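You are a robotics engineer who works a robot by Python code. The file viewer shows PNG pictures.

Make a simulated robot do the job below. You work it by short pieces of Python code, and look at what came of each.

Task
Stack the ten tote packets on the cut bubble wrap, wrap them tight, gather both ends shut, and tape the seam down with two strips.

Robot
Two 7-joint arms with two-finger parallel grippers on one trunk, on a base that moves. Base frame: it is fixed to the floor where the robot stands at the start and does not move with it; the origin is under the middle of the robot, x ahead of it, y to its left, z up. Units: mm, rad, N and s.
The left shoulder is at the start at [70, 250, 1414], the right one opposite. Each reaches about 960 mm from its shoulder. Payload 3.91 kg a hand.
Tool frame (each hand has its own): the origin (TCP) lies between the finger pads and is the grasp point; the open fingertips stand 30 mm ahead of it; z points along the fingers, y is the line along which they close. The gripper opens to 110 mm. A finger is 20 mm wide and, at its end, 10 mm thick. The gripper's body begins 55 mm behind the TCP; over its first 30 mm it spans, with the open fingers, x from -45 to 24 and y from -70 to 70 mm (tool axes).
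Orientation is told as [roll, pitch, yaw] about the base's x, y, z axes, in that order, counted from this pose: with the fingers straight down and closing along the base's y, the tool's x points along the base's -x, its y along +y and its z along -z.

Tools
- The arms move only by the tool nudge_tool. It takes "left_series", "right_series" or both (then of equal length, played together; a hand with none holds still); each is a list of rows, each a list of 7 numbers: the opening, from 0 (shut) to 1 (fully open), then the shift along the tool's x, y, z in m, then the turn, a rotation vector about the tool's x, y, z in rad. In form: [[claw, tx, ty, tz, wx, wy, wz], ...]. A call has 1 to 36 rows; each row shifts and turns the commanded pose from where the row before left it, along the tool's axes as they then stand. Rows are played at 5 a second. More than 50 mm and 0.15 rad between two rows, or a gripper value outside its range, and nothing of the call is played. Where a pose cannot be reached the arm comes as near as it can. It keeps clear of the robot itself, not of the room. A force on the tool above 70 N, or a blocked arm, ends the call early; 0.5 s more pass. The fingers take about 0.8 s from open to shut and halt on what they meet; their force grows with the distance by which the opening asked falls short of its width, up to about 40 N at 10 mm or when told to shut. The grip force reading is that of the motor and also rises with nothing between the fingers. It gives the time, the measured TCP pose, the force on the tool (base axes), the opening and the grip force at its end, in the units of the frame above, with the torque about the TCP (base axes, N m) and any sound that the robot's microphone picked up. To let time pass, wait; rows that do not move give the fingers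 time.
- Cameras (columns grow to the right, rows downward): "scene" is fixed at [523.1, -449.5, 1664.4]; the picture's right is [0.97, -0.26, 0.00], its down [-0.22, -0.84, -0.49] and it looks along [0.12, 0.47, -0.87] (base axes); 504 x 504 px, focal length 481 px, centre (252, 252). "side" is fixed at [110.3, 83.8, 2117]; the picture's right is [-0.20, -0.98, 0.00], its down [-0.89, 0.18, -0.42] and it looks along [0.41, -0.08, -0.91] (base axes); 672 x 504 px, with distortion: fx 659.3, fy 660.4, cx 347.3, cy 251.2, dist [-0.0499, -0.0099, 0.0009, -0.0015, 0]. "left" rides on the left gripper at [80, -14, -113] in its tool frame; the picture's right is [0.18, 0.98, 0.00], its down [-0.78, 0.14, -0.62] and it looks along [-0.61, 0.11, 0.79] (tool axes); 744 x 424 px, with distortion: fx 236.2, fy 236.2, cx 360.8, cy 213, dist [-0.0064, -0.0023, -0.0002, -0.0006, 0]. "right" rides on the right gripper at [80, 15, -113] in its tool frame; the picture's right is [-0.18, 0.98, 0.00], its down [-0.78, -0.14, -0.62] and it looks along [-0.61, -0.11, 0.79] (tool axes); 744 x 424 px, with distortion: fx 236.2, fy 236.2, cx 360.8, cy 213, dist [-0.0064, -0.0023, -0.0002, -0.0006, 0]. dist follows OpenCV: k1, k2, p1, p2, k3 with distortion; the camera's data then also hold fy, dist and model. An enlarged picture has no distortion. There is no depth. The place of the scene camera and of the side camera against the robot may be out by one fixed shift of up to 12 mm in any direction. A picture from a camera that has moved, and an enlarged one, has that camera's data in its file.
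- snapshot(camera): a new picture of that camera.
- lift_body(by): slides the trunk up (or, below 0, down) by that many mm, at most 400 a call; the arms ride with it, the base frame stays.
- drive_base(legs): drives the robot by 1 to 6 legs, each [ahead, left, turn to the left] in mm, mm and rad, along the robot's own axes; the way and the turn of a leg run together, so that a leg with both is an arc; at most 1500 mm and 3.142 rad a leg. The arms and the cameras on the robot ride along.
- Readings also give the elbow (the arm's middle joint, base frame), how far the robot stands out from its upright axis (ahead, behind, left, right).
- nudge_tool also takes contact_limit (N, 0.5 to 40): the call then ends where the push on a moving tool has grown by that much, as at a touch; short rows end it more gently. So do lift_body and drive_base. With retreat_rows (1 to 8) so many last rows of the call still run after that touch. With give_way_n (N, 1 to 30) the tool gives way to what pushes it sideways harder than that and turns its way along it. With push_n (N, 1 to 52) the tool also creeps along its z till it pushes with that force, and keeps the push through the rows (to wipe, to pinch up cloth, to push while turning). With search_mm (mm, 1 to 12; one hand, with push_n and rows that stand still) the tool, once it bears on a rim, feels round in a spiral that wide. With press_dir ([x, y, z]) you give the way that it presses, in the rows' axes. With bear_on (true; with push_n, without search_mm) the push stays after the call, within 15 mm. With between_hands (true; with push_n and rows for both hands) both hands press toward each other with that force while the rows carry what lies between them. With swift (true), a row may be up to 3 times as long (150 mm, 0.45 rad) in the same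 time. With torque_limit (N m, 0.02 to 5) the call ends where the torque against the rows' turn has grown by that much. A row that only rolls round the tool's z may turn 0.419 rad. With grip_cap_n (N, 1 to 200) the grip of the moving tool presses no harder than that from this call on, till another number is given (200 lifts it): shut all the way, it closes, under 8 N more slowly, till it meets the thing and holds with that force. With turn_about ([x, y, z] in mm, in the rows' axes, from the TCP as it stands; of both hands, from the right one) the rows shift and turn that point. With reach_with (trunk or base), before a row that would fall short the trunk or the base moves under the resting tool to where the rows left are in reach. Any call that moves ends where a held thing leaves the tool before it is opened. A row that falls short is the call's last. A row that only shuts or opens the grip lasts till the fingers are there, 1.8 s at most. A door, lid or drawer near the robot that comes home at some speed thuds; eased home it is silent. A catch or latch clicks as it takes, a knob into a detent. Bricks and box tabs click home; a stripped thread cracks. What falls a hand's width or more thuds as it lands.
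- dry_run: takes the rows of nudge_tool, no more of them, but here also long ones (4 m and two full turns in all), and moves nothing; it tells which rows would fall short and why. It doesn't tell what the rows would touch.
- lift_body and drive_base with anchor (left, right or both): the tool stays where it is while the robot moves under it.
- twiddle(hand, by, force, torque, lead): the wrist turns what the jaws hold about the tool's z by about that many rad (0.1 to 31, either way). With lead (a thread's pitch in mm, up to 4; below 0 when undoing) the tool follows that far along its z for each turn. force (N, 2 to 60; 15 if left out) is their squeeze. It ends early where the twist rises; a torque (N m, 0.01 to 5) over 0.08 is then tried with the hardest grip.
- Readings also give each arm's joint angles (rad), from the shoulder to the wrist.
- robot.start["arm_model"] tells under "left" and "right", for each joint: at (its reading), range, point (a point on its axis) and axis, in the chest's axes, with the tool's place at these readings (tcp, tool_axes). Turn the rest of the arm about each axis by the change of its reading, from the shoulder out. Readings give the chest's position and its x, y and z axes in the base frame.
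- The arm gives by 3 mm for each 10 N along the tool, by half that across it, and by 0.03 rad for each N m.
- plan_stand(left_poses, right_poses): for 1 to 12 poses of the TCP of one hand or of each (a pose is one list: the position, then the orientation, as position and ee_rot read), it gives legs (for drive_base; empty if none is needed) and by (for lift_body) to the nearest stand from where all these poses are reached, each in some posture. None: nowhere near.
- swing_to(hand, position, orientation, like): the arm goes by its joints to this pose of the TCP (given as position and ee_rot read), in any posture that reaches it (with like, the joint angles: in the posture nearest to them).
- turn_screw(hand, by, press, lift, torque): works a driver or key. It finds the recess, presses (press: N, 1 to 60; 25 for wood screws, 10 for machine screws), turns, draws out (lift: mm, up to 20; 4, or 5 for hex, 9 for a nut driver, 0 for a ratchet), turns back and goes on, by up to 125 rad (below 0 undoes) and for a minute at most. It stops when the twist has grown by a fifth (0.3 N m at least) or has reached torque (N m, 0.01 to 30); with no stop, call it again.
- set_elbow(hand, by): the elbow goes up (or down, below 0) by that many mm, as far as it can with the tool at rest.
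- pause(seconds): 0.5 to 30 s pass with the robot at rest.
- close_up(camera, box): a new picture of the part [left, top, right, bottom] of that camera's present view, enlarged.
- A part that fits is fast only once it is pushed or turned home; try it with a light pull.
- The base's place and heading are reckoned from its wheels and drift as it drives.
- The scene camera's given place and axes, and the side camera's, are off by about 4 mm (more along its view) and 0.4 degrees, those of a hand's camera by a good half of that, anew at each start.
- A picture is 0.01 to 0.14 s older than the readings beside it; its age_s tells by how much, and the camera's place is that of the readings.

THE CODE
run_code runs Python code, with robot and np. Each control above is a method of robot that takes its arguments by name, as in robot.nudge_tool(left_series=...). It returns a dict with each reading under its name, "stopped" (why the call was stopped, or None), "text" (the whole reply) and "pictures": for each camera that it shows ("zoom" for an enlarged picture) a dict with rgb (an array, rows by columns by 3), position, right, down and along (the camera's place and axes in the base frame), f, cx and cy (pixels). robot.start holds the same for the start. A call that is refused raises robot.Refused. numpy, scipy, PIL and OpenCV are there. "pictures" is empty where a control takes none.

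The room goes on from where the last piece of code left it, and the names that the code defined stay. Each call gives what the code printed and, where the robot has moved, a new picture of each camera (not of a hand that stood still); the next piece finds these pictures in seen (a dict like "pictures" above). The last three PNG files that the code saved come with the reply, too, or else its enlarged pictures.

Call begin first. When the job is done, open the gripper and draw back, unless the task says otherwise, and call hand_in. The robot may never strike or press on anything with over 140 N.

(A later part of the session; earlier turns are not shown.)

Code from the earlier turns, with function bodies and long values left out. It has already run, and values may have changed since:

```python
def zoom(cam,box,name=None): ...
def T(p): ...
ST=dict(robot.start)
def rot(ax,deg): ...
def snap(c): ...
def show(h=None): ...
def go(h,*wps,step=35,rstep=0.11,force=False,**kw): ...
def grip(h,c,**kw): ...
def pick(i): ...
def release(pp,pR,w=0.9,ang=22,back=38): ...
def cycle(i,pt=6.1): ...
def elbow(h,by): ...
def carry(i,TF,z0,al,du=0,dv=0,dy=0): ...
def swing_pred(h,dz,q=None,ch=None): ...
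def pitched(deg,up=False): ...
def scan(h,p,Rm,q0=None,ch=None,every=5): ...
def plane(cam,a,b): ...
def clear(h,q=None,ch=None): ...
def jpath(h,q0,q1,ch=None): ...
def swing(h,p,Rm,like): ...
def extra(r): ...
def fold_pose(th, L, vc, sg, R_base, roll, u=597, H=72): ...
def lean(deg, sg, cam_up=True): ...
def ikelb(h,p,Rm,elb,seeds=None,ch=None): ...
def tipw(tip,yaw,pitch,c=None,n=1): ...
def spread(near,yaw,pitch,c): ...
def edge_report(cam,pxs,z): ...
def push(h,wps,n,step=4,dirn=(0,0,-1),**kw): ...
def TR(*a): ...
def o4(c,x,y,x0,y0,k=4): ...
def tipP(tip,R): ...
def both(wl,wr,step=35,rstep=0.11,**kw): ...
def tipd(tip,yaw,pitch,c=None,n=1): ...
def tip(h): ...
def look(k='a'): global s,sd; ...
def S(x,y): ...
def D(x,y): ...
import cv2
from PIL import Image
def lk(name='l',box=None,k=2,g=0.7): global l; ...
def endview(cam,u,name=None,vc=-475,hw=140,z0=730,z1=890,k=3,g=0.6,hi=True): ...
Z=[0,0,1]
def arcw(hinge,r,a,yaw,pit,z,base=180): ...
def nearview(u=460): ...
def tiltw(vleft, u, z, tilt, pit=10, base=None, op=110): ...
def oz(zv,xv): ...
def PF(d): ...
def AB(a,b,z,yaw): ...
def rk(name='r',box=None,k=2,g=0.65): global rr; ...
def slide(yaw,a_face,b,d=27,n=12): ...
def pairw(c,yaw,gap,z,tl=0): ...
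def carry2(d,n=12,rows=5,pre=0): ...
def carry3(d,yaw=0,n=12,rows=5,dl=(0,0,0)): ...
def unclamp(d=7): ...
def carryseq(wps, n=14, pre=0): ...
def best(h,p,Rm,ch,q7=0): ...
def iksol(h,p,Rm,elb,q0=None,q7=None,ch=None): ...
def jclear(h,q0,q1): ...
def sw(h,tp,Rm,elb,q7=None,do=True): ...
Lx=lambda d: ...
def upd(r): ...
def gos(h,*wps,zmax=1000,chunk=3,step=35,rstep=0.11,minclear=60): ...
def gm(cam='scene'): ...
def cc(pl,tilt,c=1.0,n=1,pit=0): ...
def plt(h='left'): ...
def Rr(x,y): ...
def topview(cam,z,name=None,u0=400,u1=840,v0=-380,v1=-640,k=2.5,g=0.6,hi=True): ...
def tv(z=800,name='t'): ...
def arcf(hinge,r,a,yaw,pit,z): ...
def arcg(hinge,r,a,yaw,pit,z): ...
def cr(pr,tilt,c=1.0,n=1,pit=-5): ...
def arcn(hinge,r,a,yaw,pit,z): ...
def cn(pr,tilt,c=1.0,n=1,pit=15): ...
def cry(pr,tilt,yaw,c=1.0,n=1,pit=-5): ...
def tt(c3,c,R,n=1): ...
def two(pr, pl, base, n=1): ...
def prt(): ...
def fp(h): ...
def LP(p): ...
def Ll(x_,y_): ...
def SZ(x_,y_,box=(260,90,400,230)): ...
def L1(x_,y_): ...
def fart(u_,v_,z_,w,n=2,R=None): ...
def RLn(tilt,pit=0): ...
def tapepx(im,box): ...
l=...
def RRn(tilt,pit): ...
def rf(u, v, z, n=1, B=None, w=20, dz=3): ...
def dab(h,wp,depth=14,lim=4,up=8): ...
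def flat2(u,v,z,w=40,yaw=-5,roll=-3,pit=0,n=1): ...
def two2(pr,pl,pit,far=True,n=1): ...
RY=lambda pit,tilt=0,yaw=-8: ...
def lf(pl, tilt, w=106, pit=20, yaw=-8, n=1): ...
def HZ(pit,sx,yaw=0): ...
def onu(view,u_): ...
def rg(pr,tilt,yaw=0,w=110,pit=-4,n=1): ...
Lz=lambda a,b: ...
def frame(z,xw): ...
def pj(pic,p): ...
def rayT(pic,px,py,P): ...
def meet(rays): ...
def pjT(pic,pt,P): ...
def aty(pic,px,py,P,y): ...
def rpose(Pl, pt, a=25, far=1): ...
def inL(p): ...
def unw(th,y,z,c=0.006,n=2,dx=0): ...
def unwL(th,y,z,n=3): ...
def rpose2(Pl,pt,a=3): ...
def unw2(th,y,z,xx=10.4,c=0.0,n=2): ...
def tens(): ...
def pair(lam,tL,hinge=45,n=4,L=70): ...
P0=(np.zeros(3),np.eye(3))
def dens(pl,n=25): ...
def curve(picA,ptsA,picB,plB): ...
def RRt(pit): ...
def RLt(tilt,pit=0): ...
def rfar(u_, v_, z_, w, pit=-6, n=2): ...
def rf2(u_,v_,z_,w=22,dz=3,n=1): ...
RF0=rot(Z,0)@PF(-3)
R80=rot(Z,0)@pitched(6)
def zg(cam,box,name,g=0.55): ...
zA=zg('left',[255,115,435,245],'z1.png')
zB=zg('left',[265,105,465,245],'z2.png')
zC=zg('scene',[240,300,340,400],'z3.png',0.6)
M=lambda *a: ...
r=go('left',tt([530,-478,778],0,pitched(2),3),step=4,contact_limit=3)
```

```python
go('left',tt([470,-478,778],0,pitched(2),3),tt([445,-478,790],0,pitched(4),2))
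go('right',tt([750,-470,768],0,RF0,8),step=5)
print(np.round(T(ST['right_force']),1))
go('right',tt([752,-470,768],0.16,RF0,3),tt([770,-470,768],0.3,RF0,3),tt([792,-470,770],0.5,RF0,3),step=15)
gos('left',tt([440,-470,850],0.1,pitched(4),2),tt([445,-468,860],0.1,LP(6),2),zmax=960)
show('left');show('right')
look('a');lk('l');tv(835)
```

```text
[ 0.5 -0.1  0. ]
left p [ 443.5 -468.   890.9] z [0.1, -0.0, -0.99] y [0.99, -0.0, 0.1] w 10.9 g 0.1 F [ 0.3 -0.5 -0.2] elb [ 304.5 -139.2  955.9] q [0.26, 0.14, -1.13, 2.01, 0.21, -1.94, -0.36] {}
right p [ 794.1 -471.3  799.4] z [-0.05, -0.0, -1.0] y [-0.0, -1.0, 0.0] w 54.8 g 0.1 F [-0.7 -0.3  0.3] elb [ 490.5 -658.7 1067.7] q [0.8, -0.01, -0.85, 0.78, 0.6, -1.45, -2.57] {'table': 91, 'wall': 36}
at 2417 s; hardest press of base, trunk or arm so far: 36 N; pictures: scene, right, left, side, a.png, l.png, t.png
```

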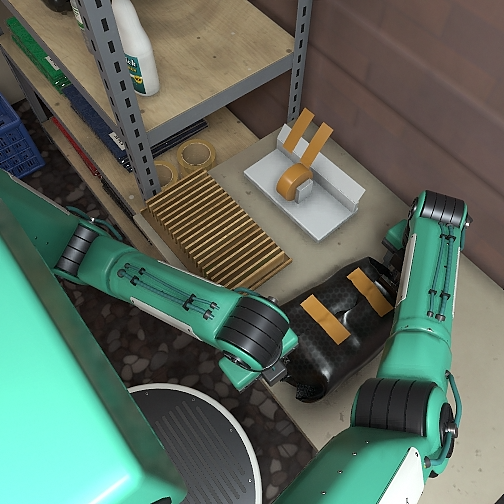

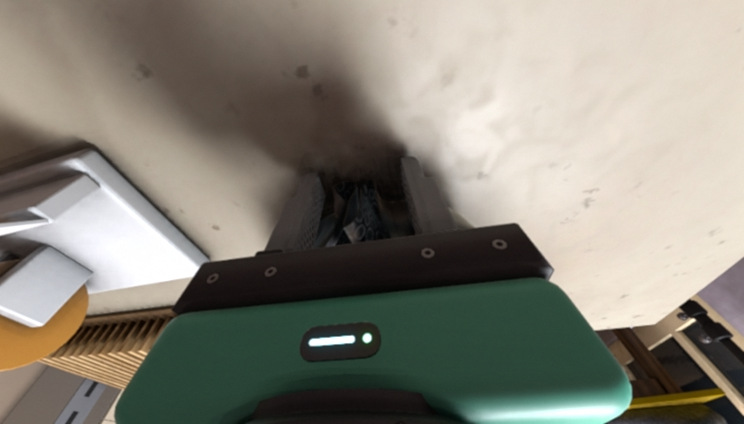

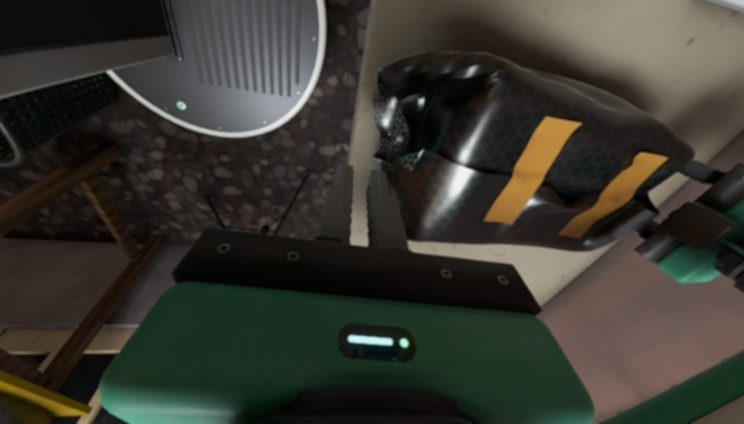

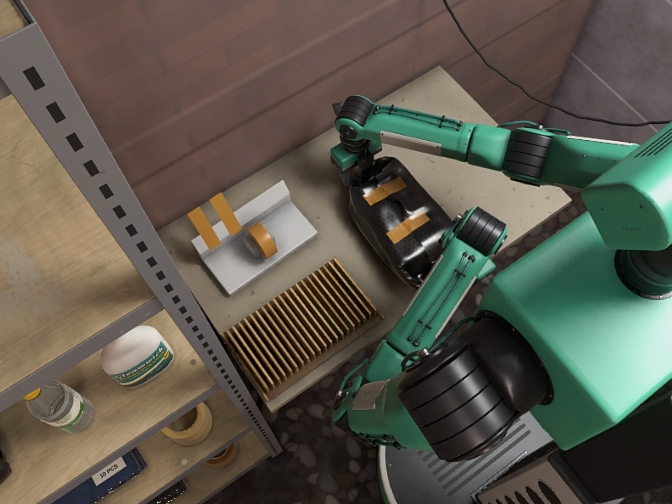

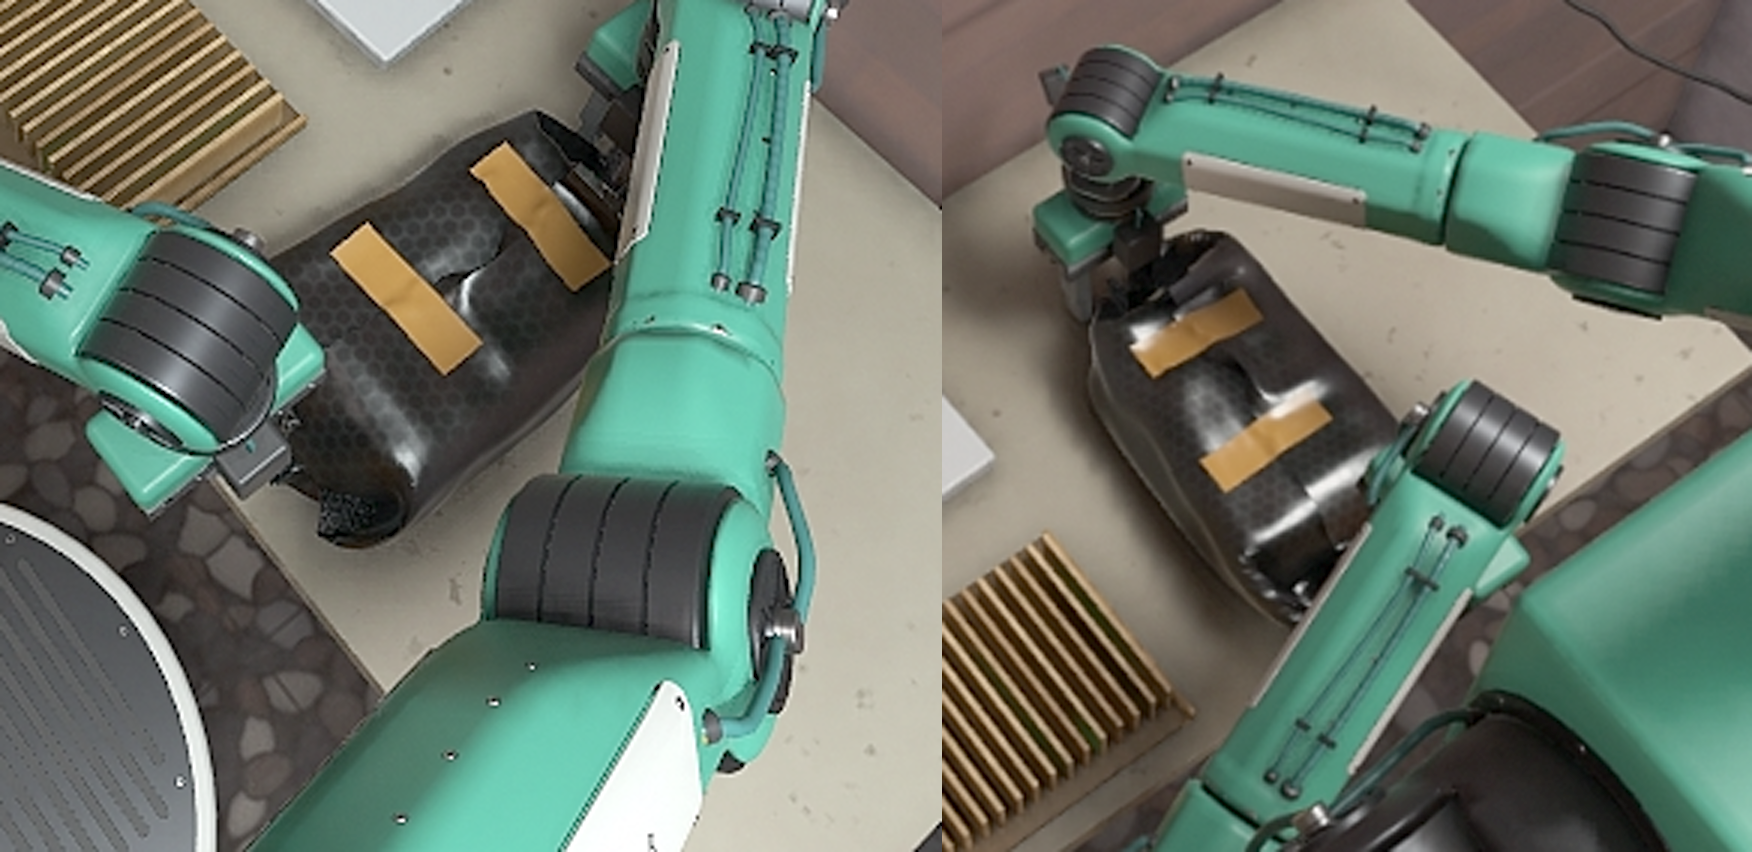

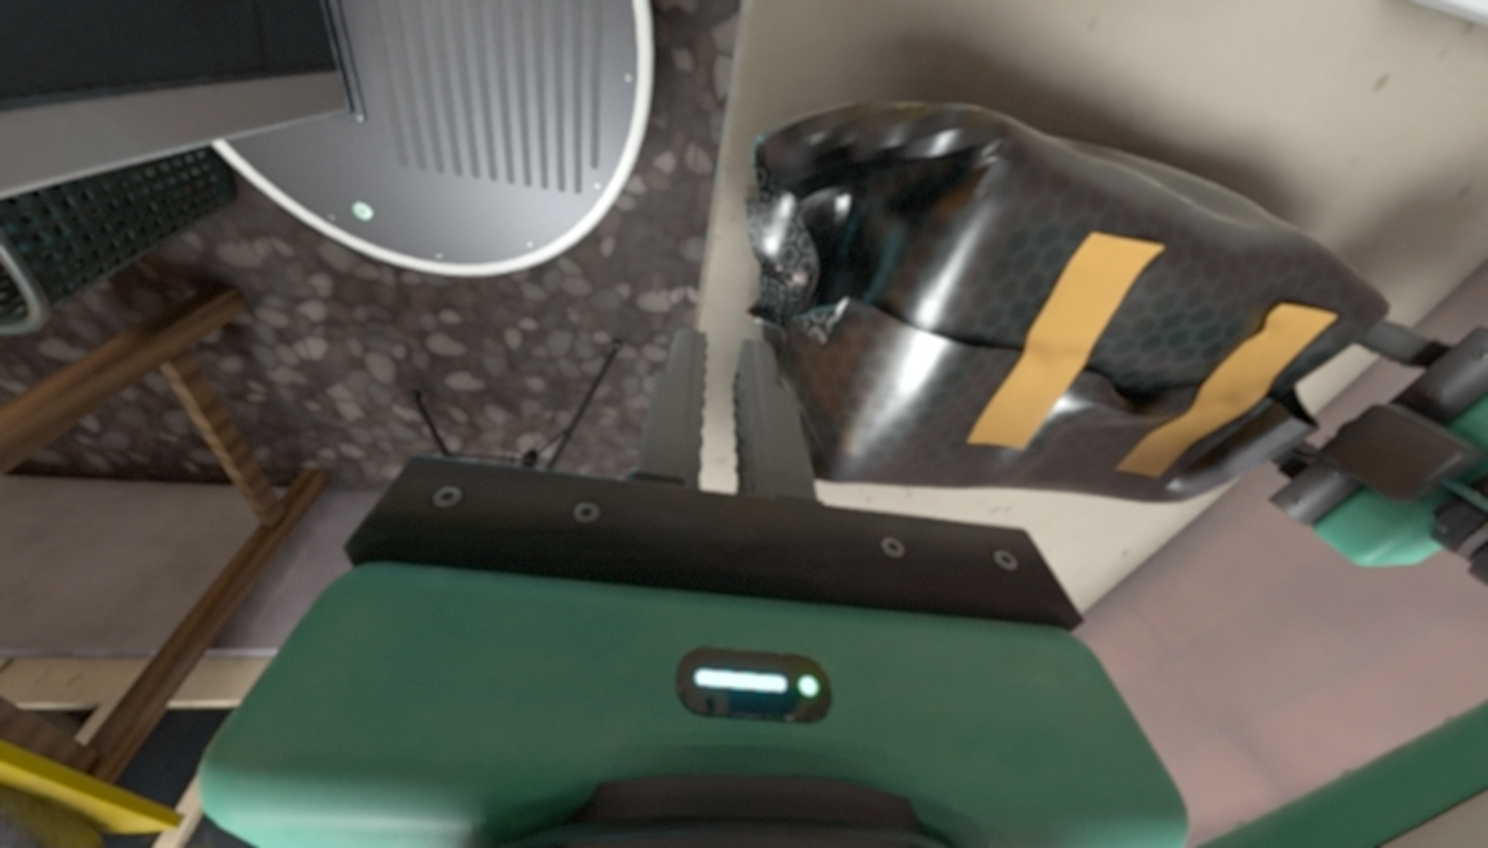

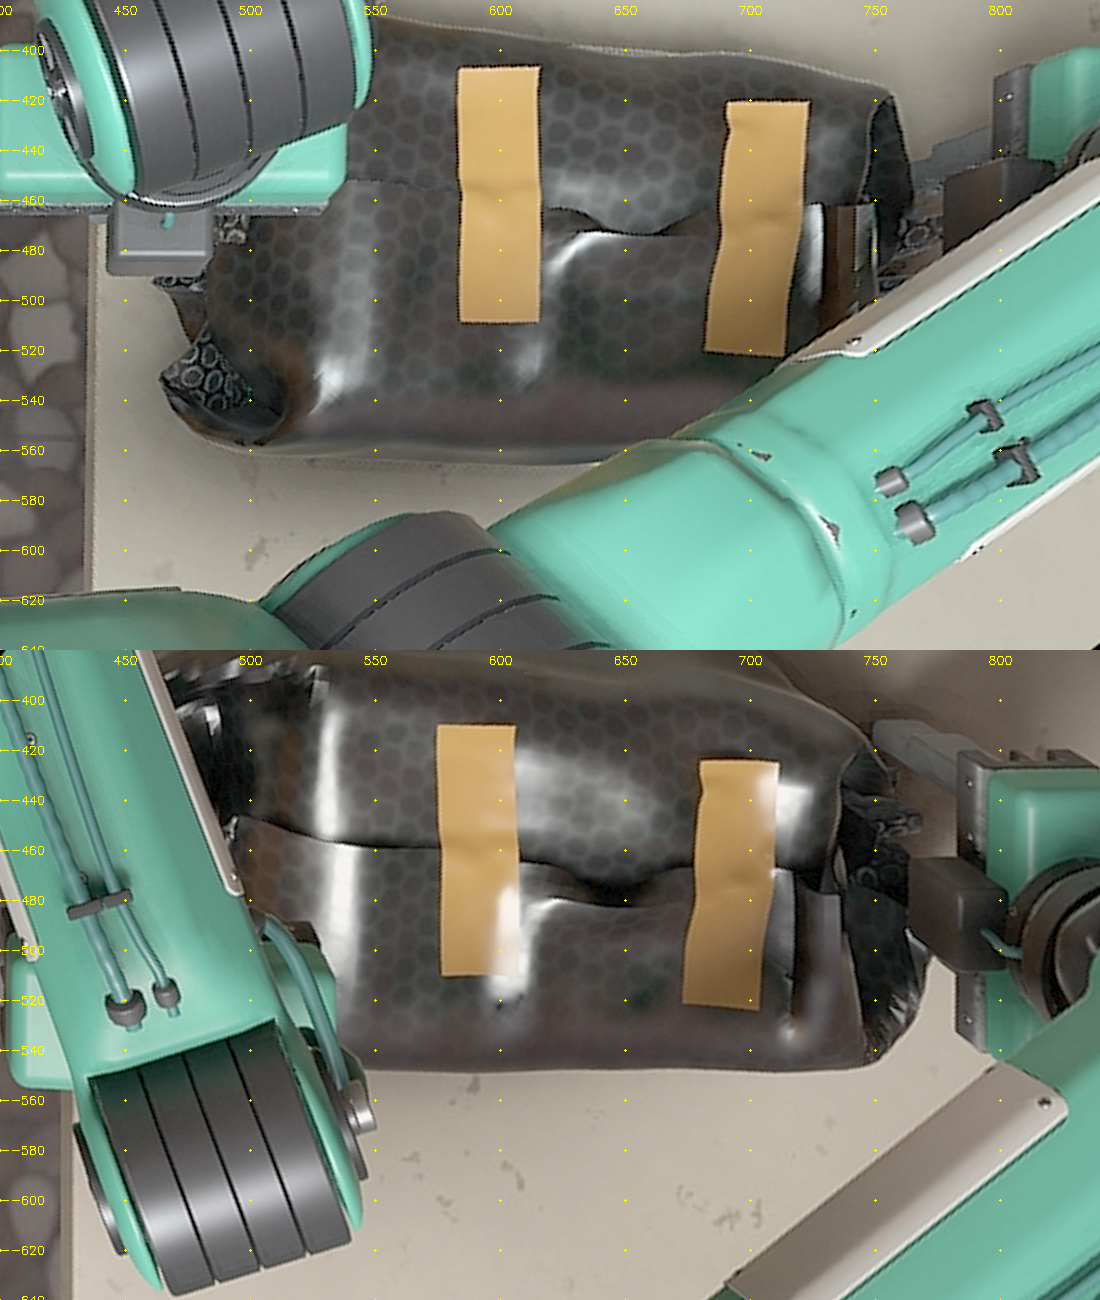

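```python
RK=LP(7)
def nearf(u_,v_,z_,w,n=2): return tt(np.array([u_,v_,z_])+w/2*RK[:,1],w/110,RK,n)
gos('left',nearf(440,-466,800,1),nearf(450,-466,783,1),zmax=960)
go('left',nearf(494,-466,781,1,5),step=10)
r=go('left',nearf(494,-466,755,1,2),step=3,contact_limit=6)
print(fp('left'),np.round(T(ST['left_force']),1),bool(r['stopped']))
show('left')
look('a');zg('left',[250,30,560,260],'z1.png',0.65);tv(835)
```

```text
MSG ["stopped in row 8 (left hand): the force on the tool changed by as much as was asked; the commanded pose now lies on the row's line, as far along as the tool got"]
(array([ 494.3, -465.3,  765. ]), array([ 494.3, -465.3,  765. ])) [-0.4 -0.6  1. ] True
left p [ 490.7 -465.5  794.8] z [0.12, 0.0, -0.99] y [0.99, -0.0, 0.12] w 0.0 g 31.1 F [-0.4 -0.6  1. ] elb [ 311.1 -128.6  956.2] q [0.28, 0.16, -1.13, 1.74, 0.21, -1.66, -0.42] {'table': 80}
at 2423 s; hardest press of base, trunk or arm so far: 36 N; pictures: scene, left, side, a.png, z1.png, t.png
```

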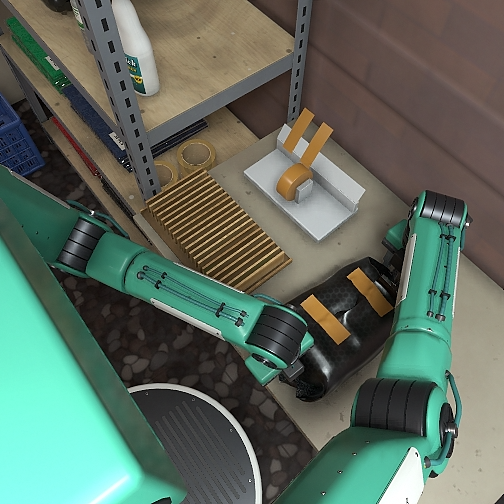

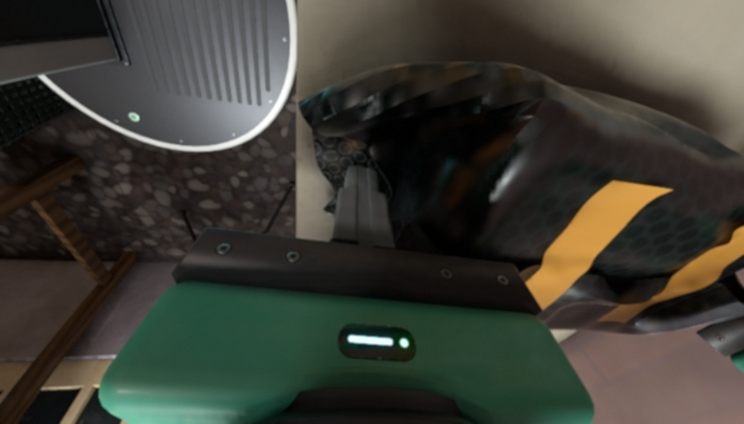

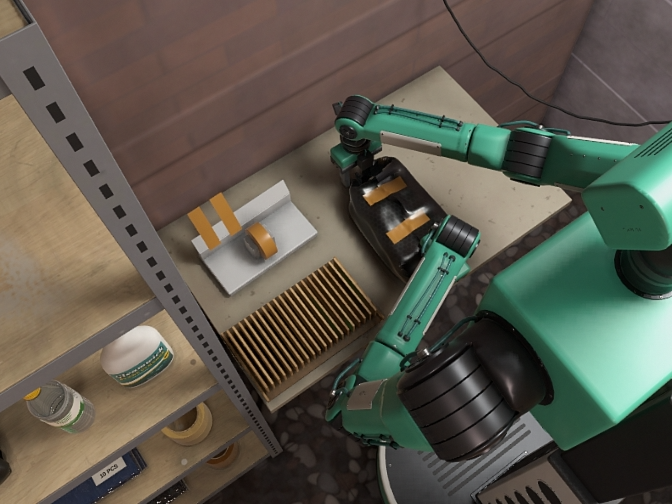

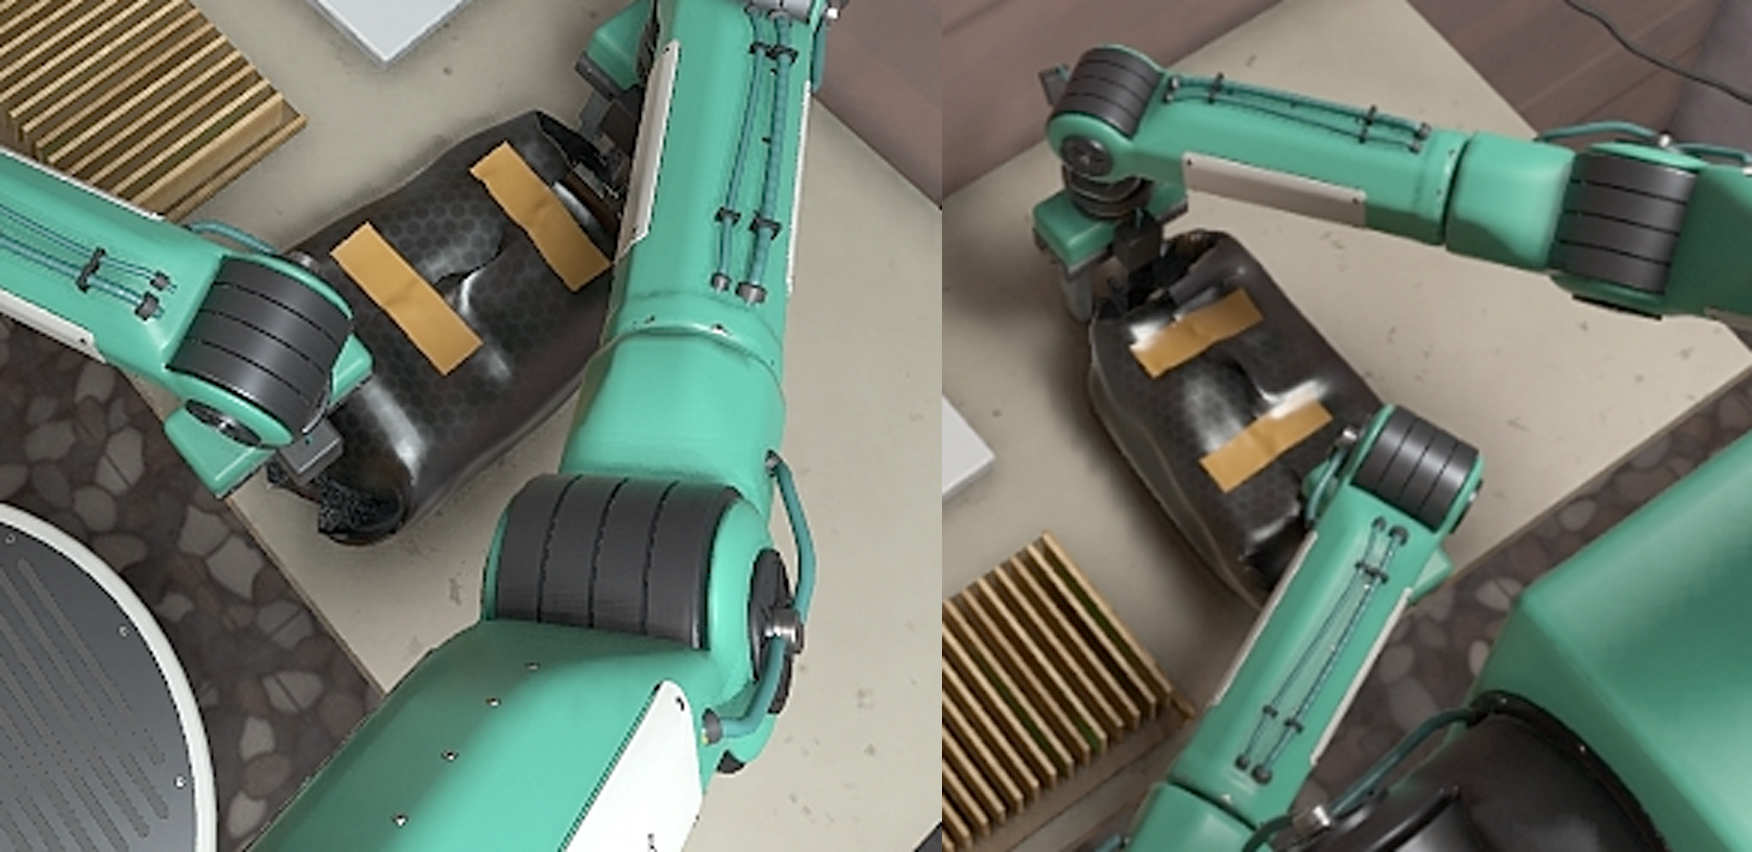

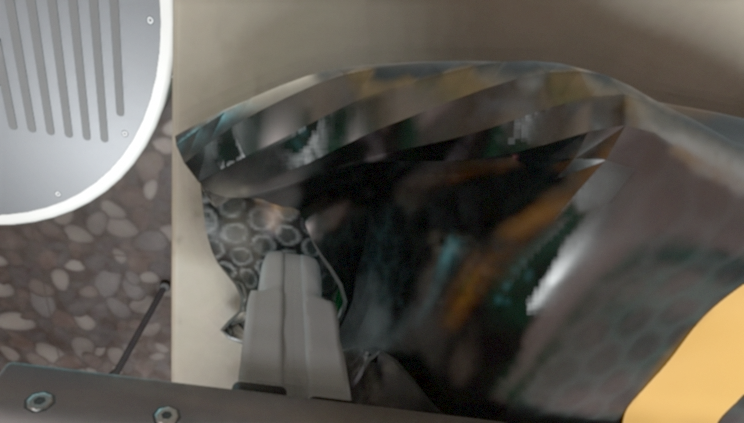

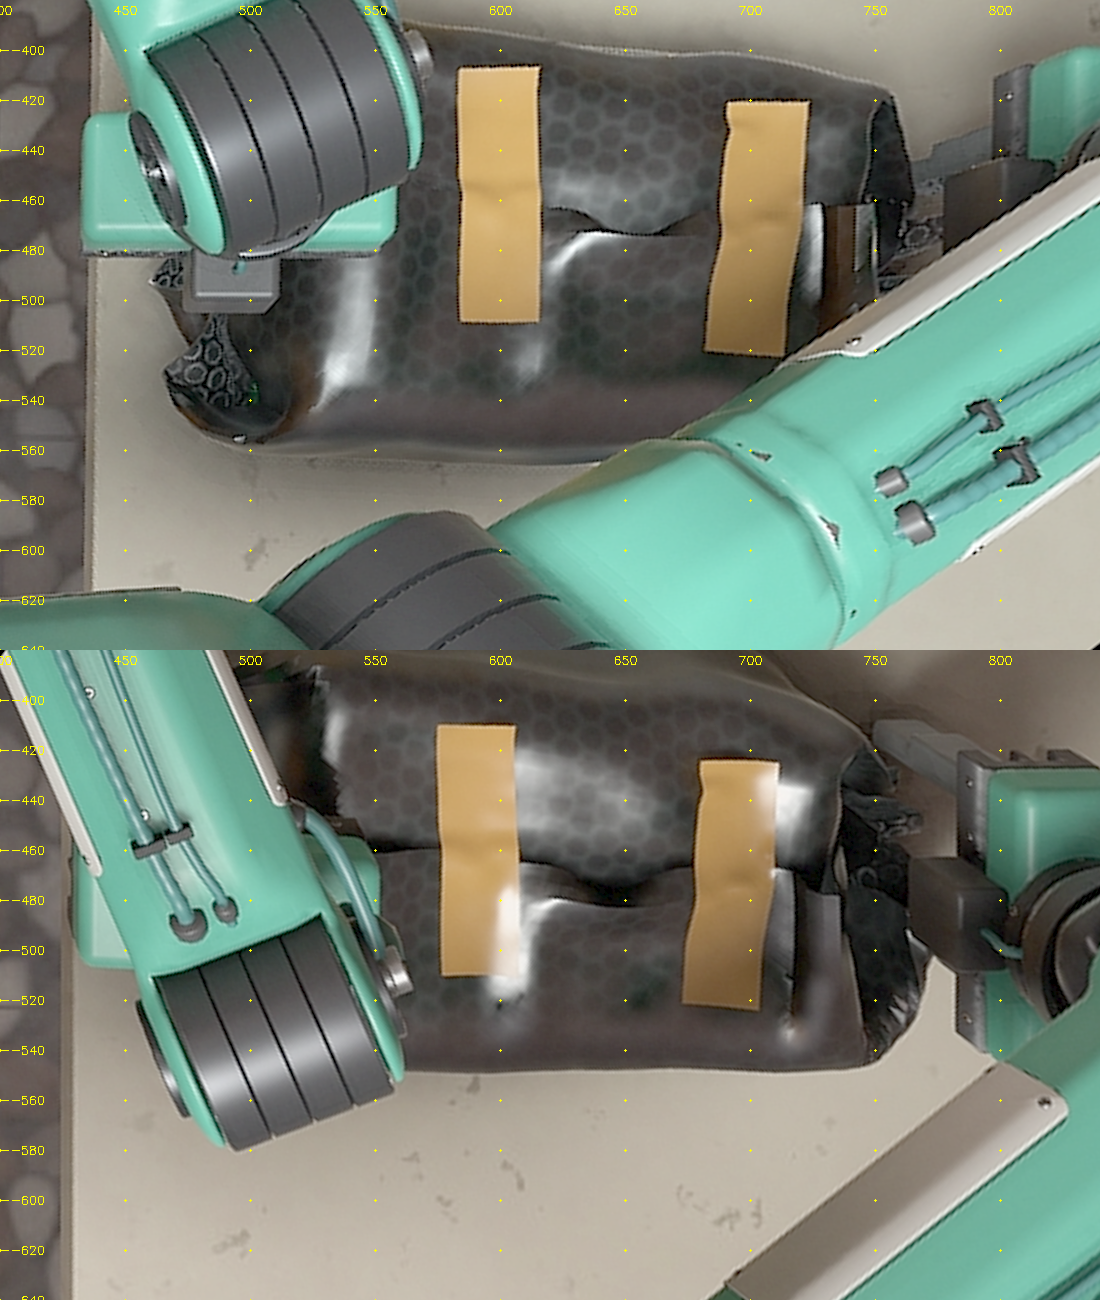

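```python
RK=LP(4.5)
def stripu():
    p=snap('scene');im=p['rgb'].astype(int);m=(im[...,0]>130)&(im[...,0]-im[...,2]>70)&(im[...,0]-im[...,1]>25)
    m[:255]=False;m[:,:285]=False;m[:,400:]=False;m[360:]=False
    n,lab,st,cen=cv2.connectedComponentsWithStats(m.astype(np.uint8));out=[]
    for i in range(1,n):
        if st[i,4]>200: o,d=rayT(p,*cen[i],P0);out.append((np.round(o+d*(839-o[2])/d[2],1)[:2].tolist(),int(st[i,4])))
    return out
print(stripu())
go('left',nearf(494,-465.5,762.8,1,2));print(np.round(T(ST['left_force']),1))
for w_ in (10,18,24,30):
    r=go('left',nearf(494,-465.5,762.8,w_,4))
    print(w_,np.round(fp('left'),1).tolist(),np.round(T(ST['left_force']),1),ST['left_grip_force'],stripu(),r['stopped'])
look('a');zg('left',[250,30,560,260],'z1.png',0.65);zg('right',[290,120,440,245],'z2.png',0.5)
```

```text
[([702.7, -442.3], 304), ([598.0, -458.8], 857)]
[-1.3 -0.6  4.4]
10 [[492.6, -468.4, 763.4], [502.7, -468.4, 764.2]] [-2.6  0.5  6.9] 0.0 [([703.8, -441.4], 298), ([600.0, -459.4], 828)] None
18 [[493.7, -466.4, 764.3], [509.3, -466.3, 765.5]] [-2.1 -0.2  6. ] 0.0 [([709.1, -441.0], 286), ([605.2, -459.0], 833)] None
24 [[516.7, -465.8, 766.6], [493.2, -465.8, 764.6]] [-0.8 -0.1  5.8] 0.0 [([712.6, -440.3], 286), ([609.0, -458.7], 816)] None
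30 [[522.2, -467.0, 765.8], [492.1, -467.0, 763.7]] [-2.1  0.7  7.3] 0.1 [([714.0, -439.7], 274), ([611.3, -461.0], 787)] None
at 2429 s; hardest press of base, trunk or arm so far: 36 N; pictures: scene, left, side, a.png, z1.png, z2.png
```

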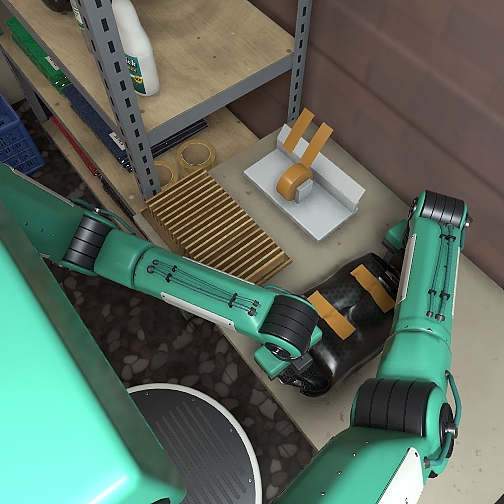

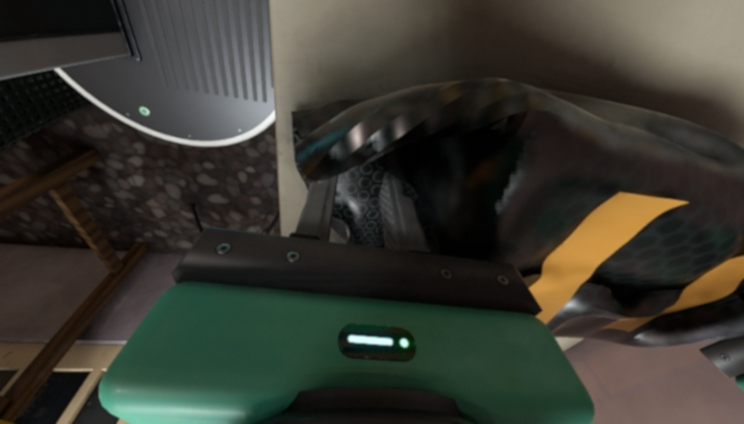

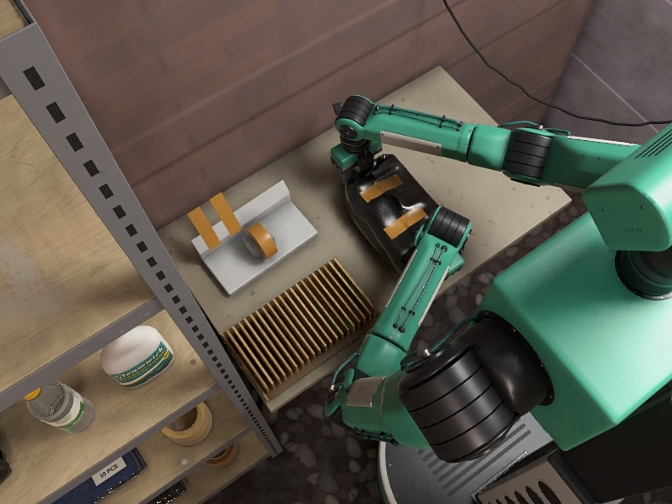

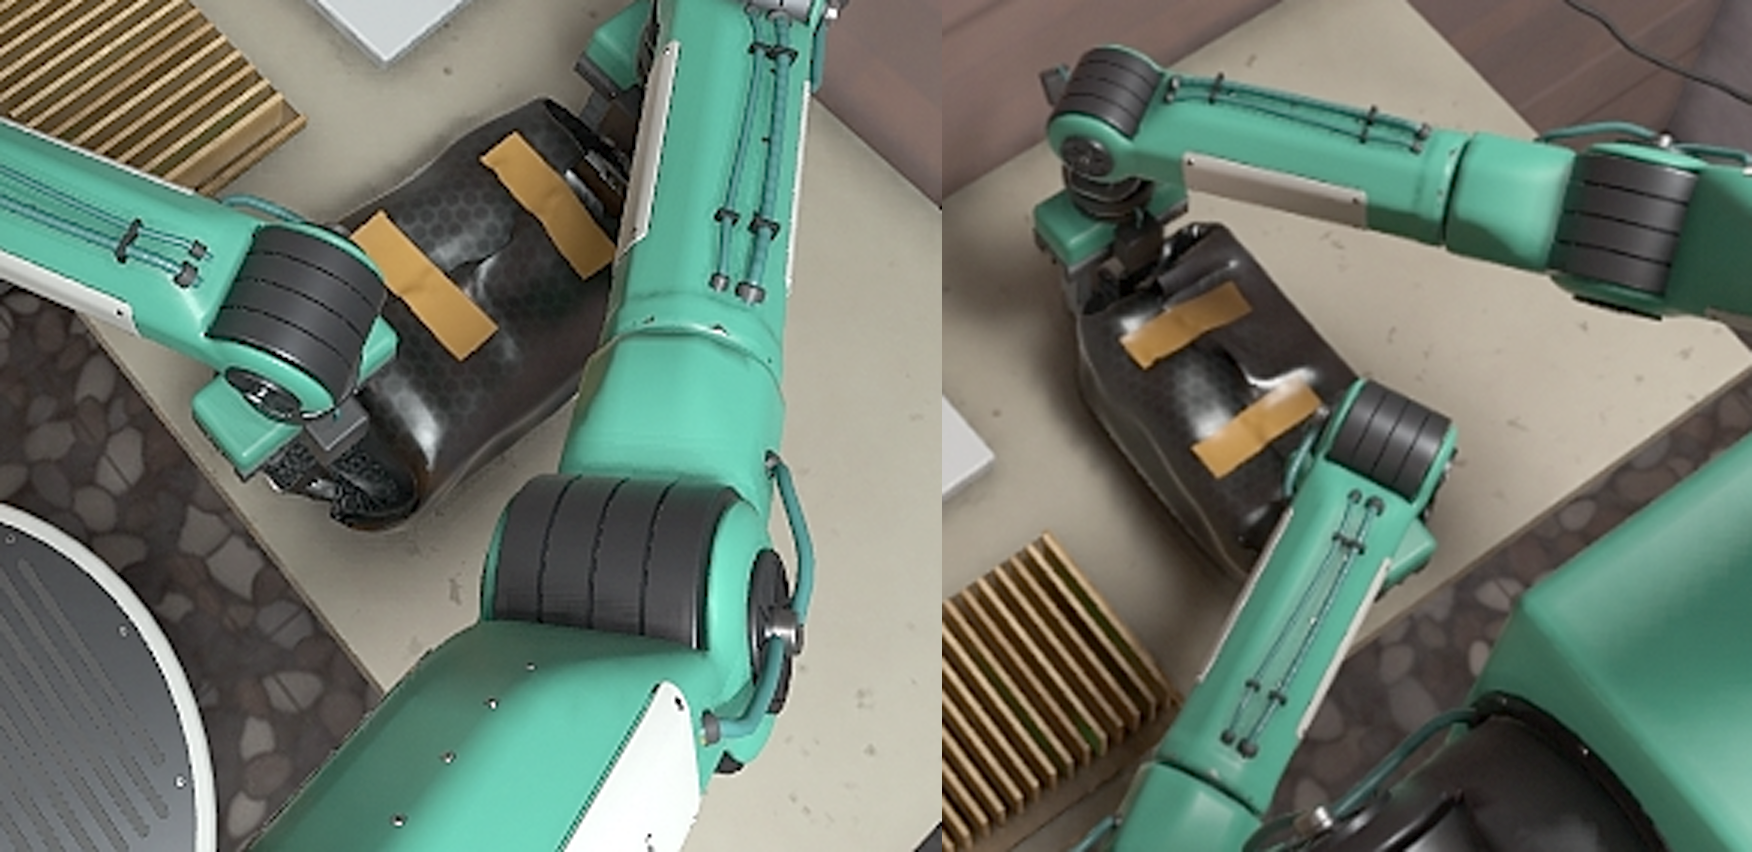

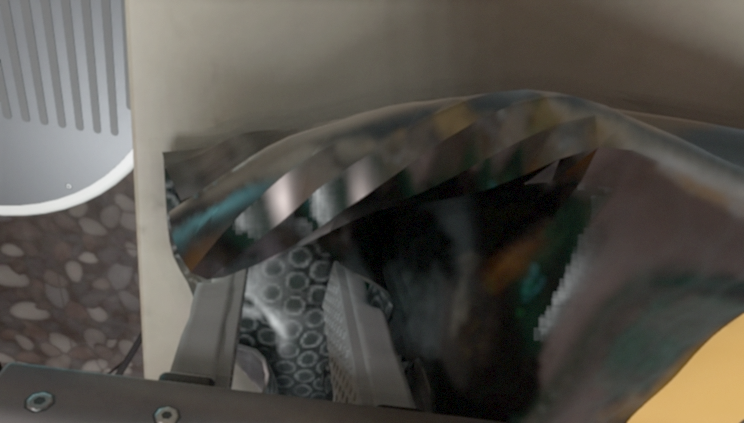

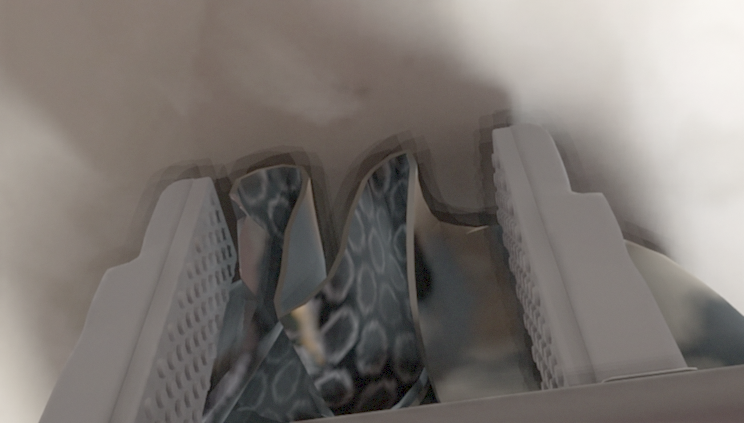

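```python
for w_ in (36,42):
    r=go('left',nearf(494,-466,762.5,w_,4))
    print(w_,np.round(fp('left'),1).tolist(),np.round(T(ST['left_force']),1),np.round(T(ST['right_force']),1),stripu(),r['stopped'])
look('a');zg('left',[250,30,560,260],'z1.png',0.6);zg('right',[290,120,440,245],'z2.png',0.5)
```

```text
36 [[493.4, -467.0, 765.2], [529.2, -466.9, 767.8]] [0.1 0.5 6.3] [-0.4 -0.4  0.3] [([714.4, -439.4], 271), ([612.4, -462.1], 760)] None
42 [[492.7, -468.7, 763.3], [533.9, -468.7, 766.3]] [-2.1 -0.3  4. ] [ 0.2  0.4 -1.1] [([716.5, -438.8], 247), ([615.5, -462.7], 752)] None
at 2431 s; hardest press of base, trunk or arm so far: 36 N; pictures: scene, left, side, a.png, z1.png, z2.png
```

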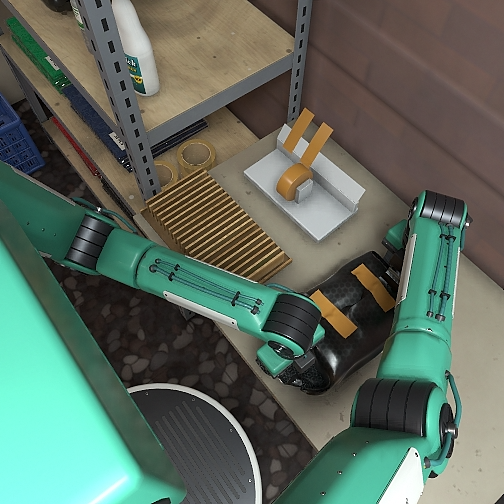

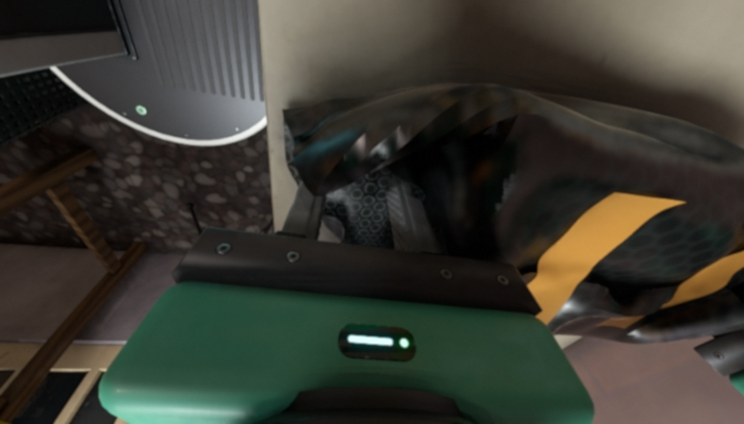

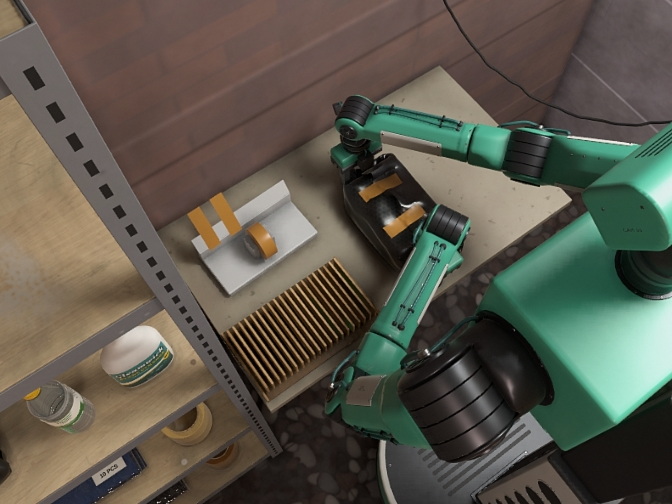

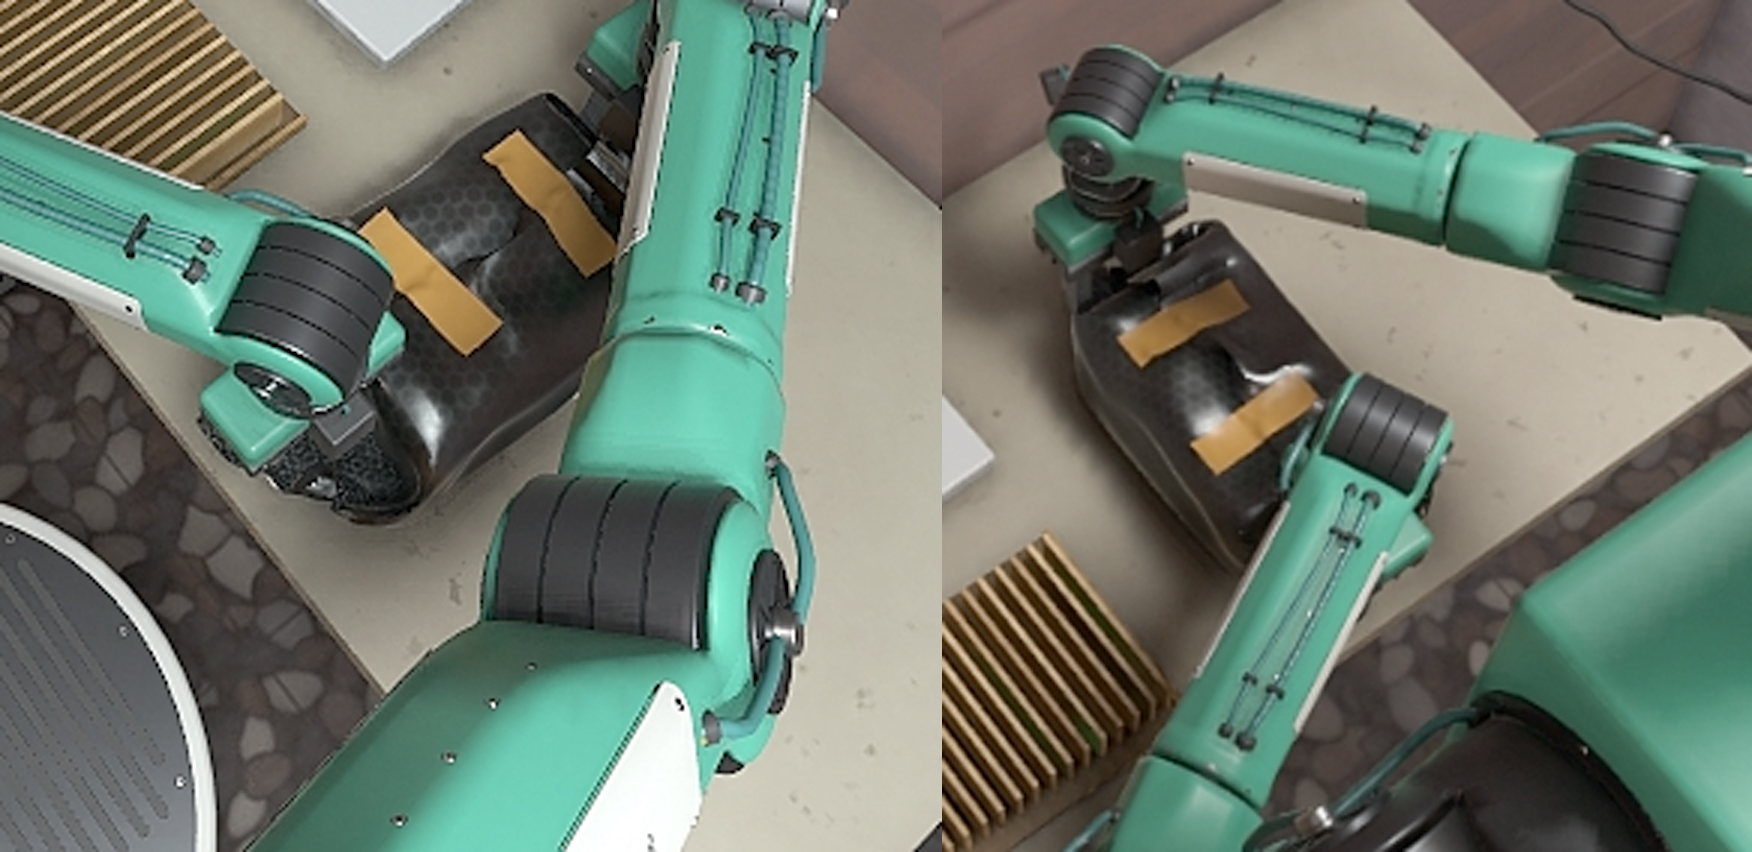

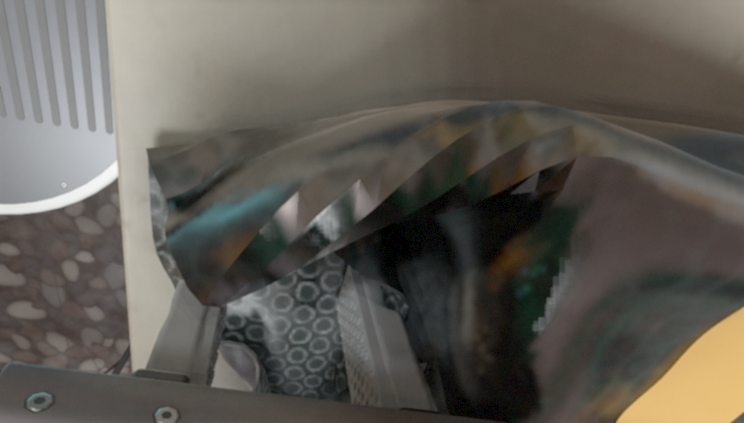

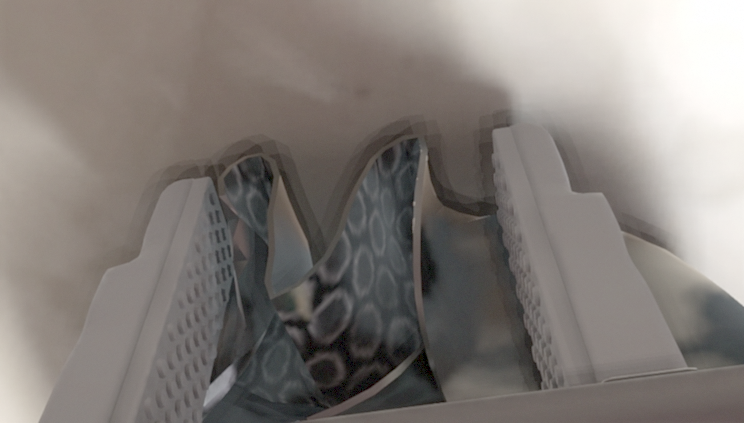

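```python
go('left',nearf(494,-466,766,30,3),nearf(492,-466,775,20,2),nearf(470,-470,790,10,3),nearf(440,-470,820,10,2))
go('right',tt([790,-470,768],0.3,RF0,3),tt([788,-470,768],0,RF0,4));grip('right',0.0);show('right')
go('right',tt([768,-470,768],0,RF0,8),step=5);show('right')
gos('left',tt([435,-470,855],0.3,LP(6),2),tt([430,-470,850],1.0,pitched(25),2),zmax=960)
print(stripu())
look('a');zA=zg('left',[250,100,470,245],'z1.png',0.55);zC=zg('scene',[240,300,340,400],'z3.png',0.6)
```

```text
right p [ 791.1 -472.3  798.1] z [-0.05, 0.0, -1.0] y [-0.0, -1.0, -0.0] w 8.6 g 40.2 F [0.7 0.1 1.3] elb [ 485.3 -659.8 1063.4] q [0.79, -0.0, -0.85, 0.8, 0.6, -1.46, -2.57] {'table': 89, 'wall': 41}
right p [ 768.6 -470.1  799. ] z [-0.05, 0.0, -1.0] y [-0.0, -1.0, -0.0] w 8.6 g 40.2 F [ 0.4  0.1 -0.7] elb [ 473.3 -676.8 1050.2] q [0.74, 0.03, -0.86, 0.92, 0.59, -1.5, -2.52] {'table': 89, 'wall': 62}
[([701.9, -439.7], 287), ([597.9, -458.2], 883)]
at 2444 s; hardest press of base, trunk or arm so far: 36 N; pictures: scene, right, left, side, a.png, z1.png, z3.png
```

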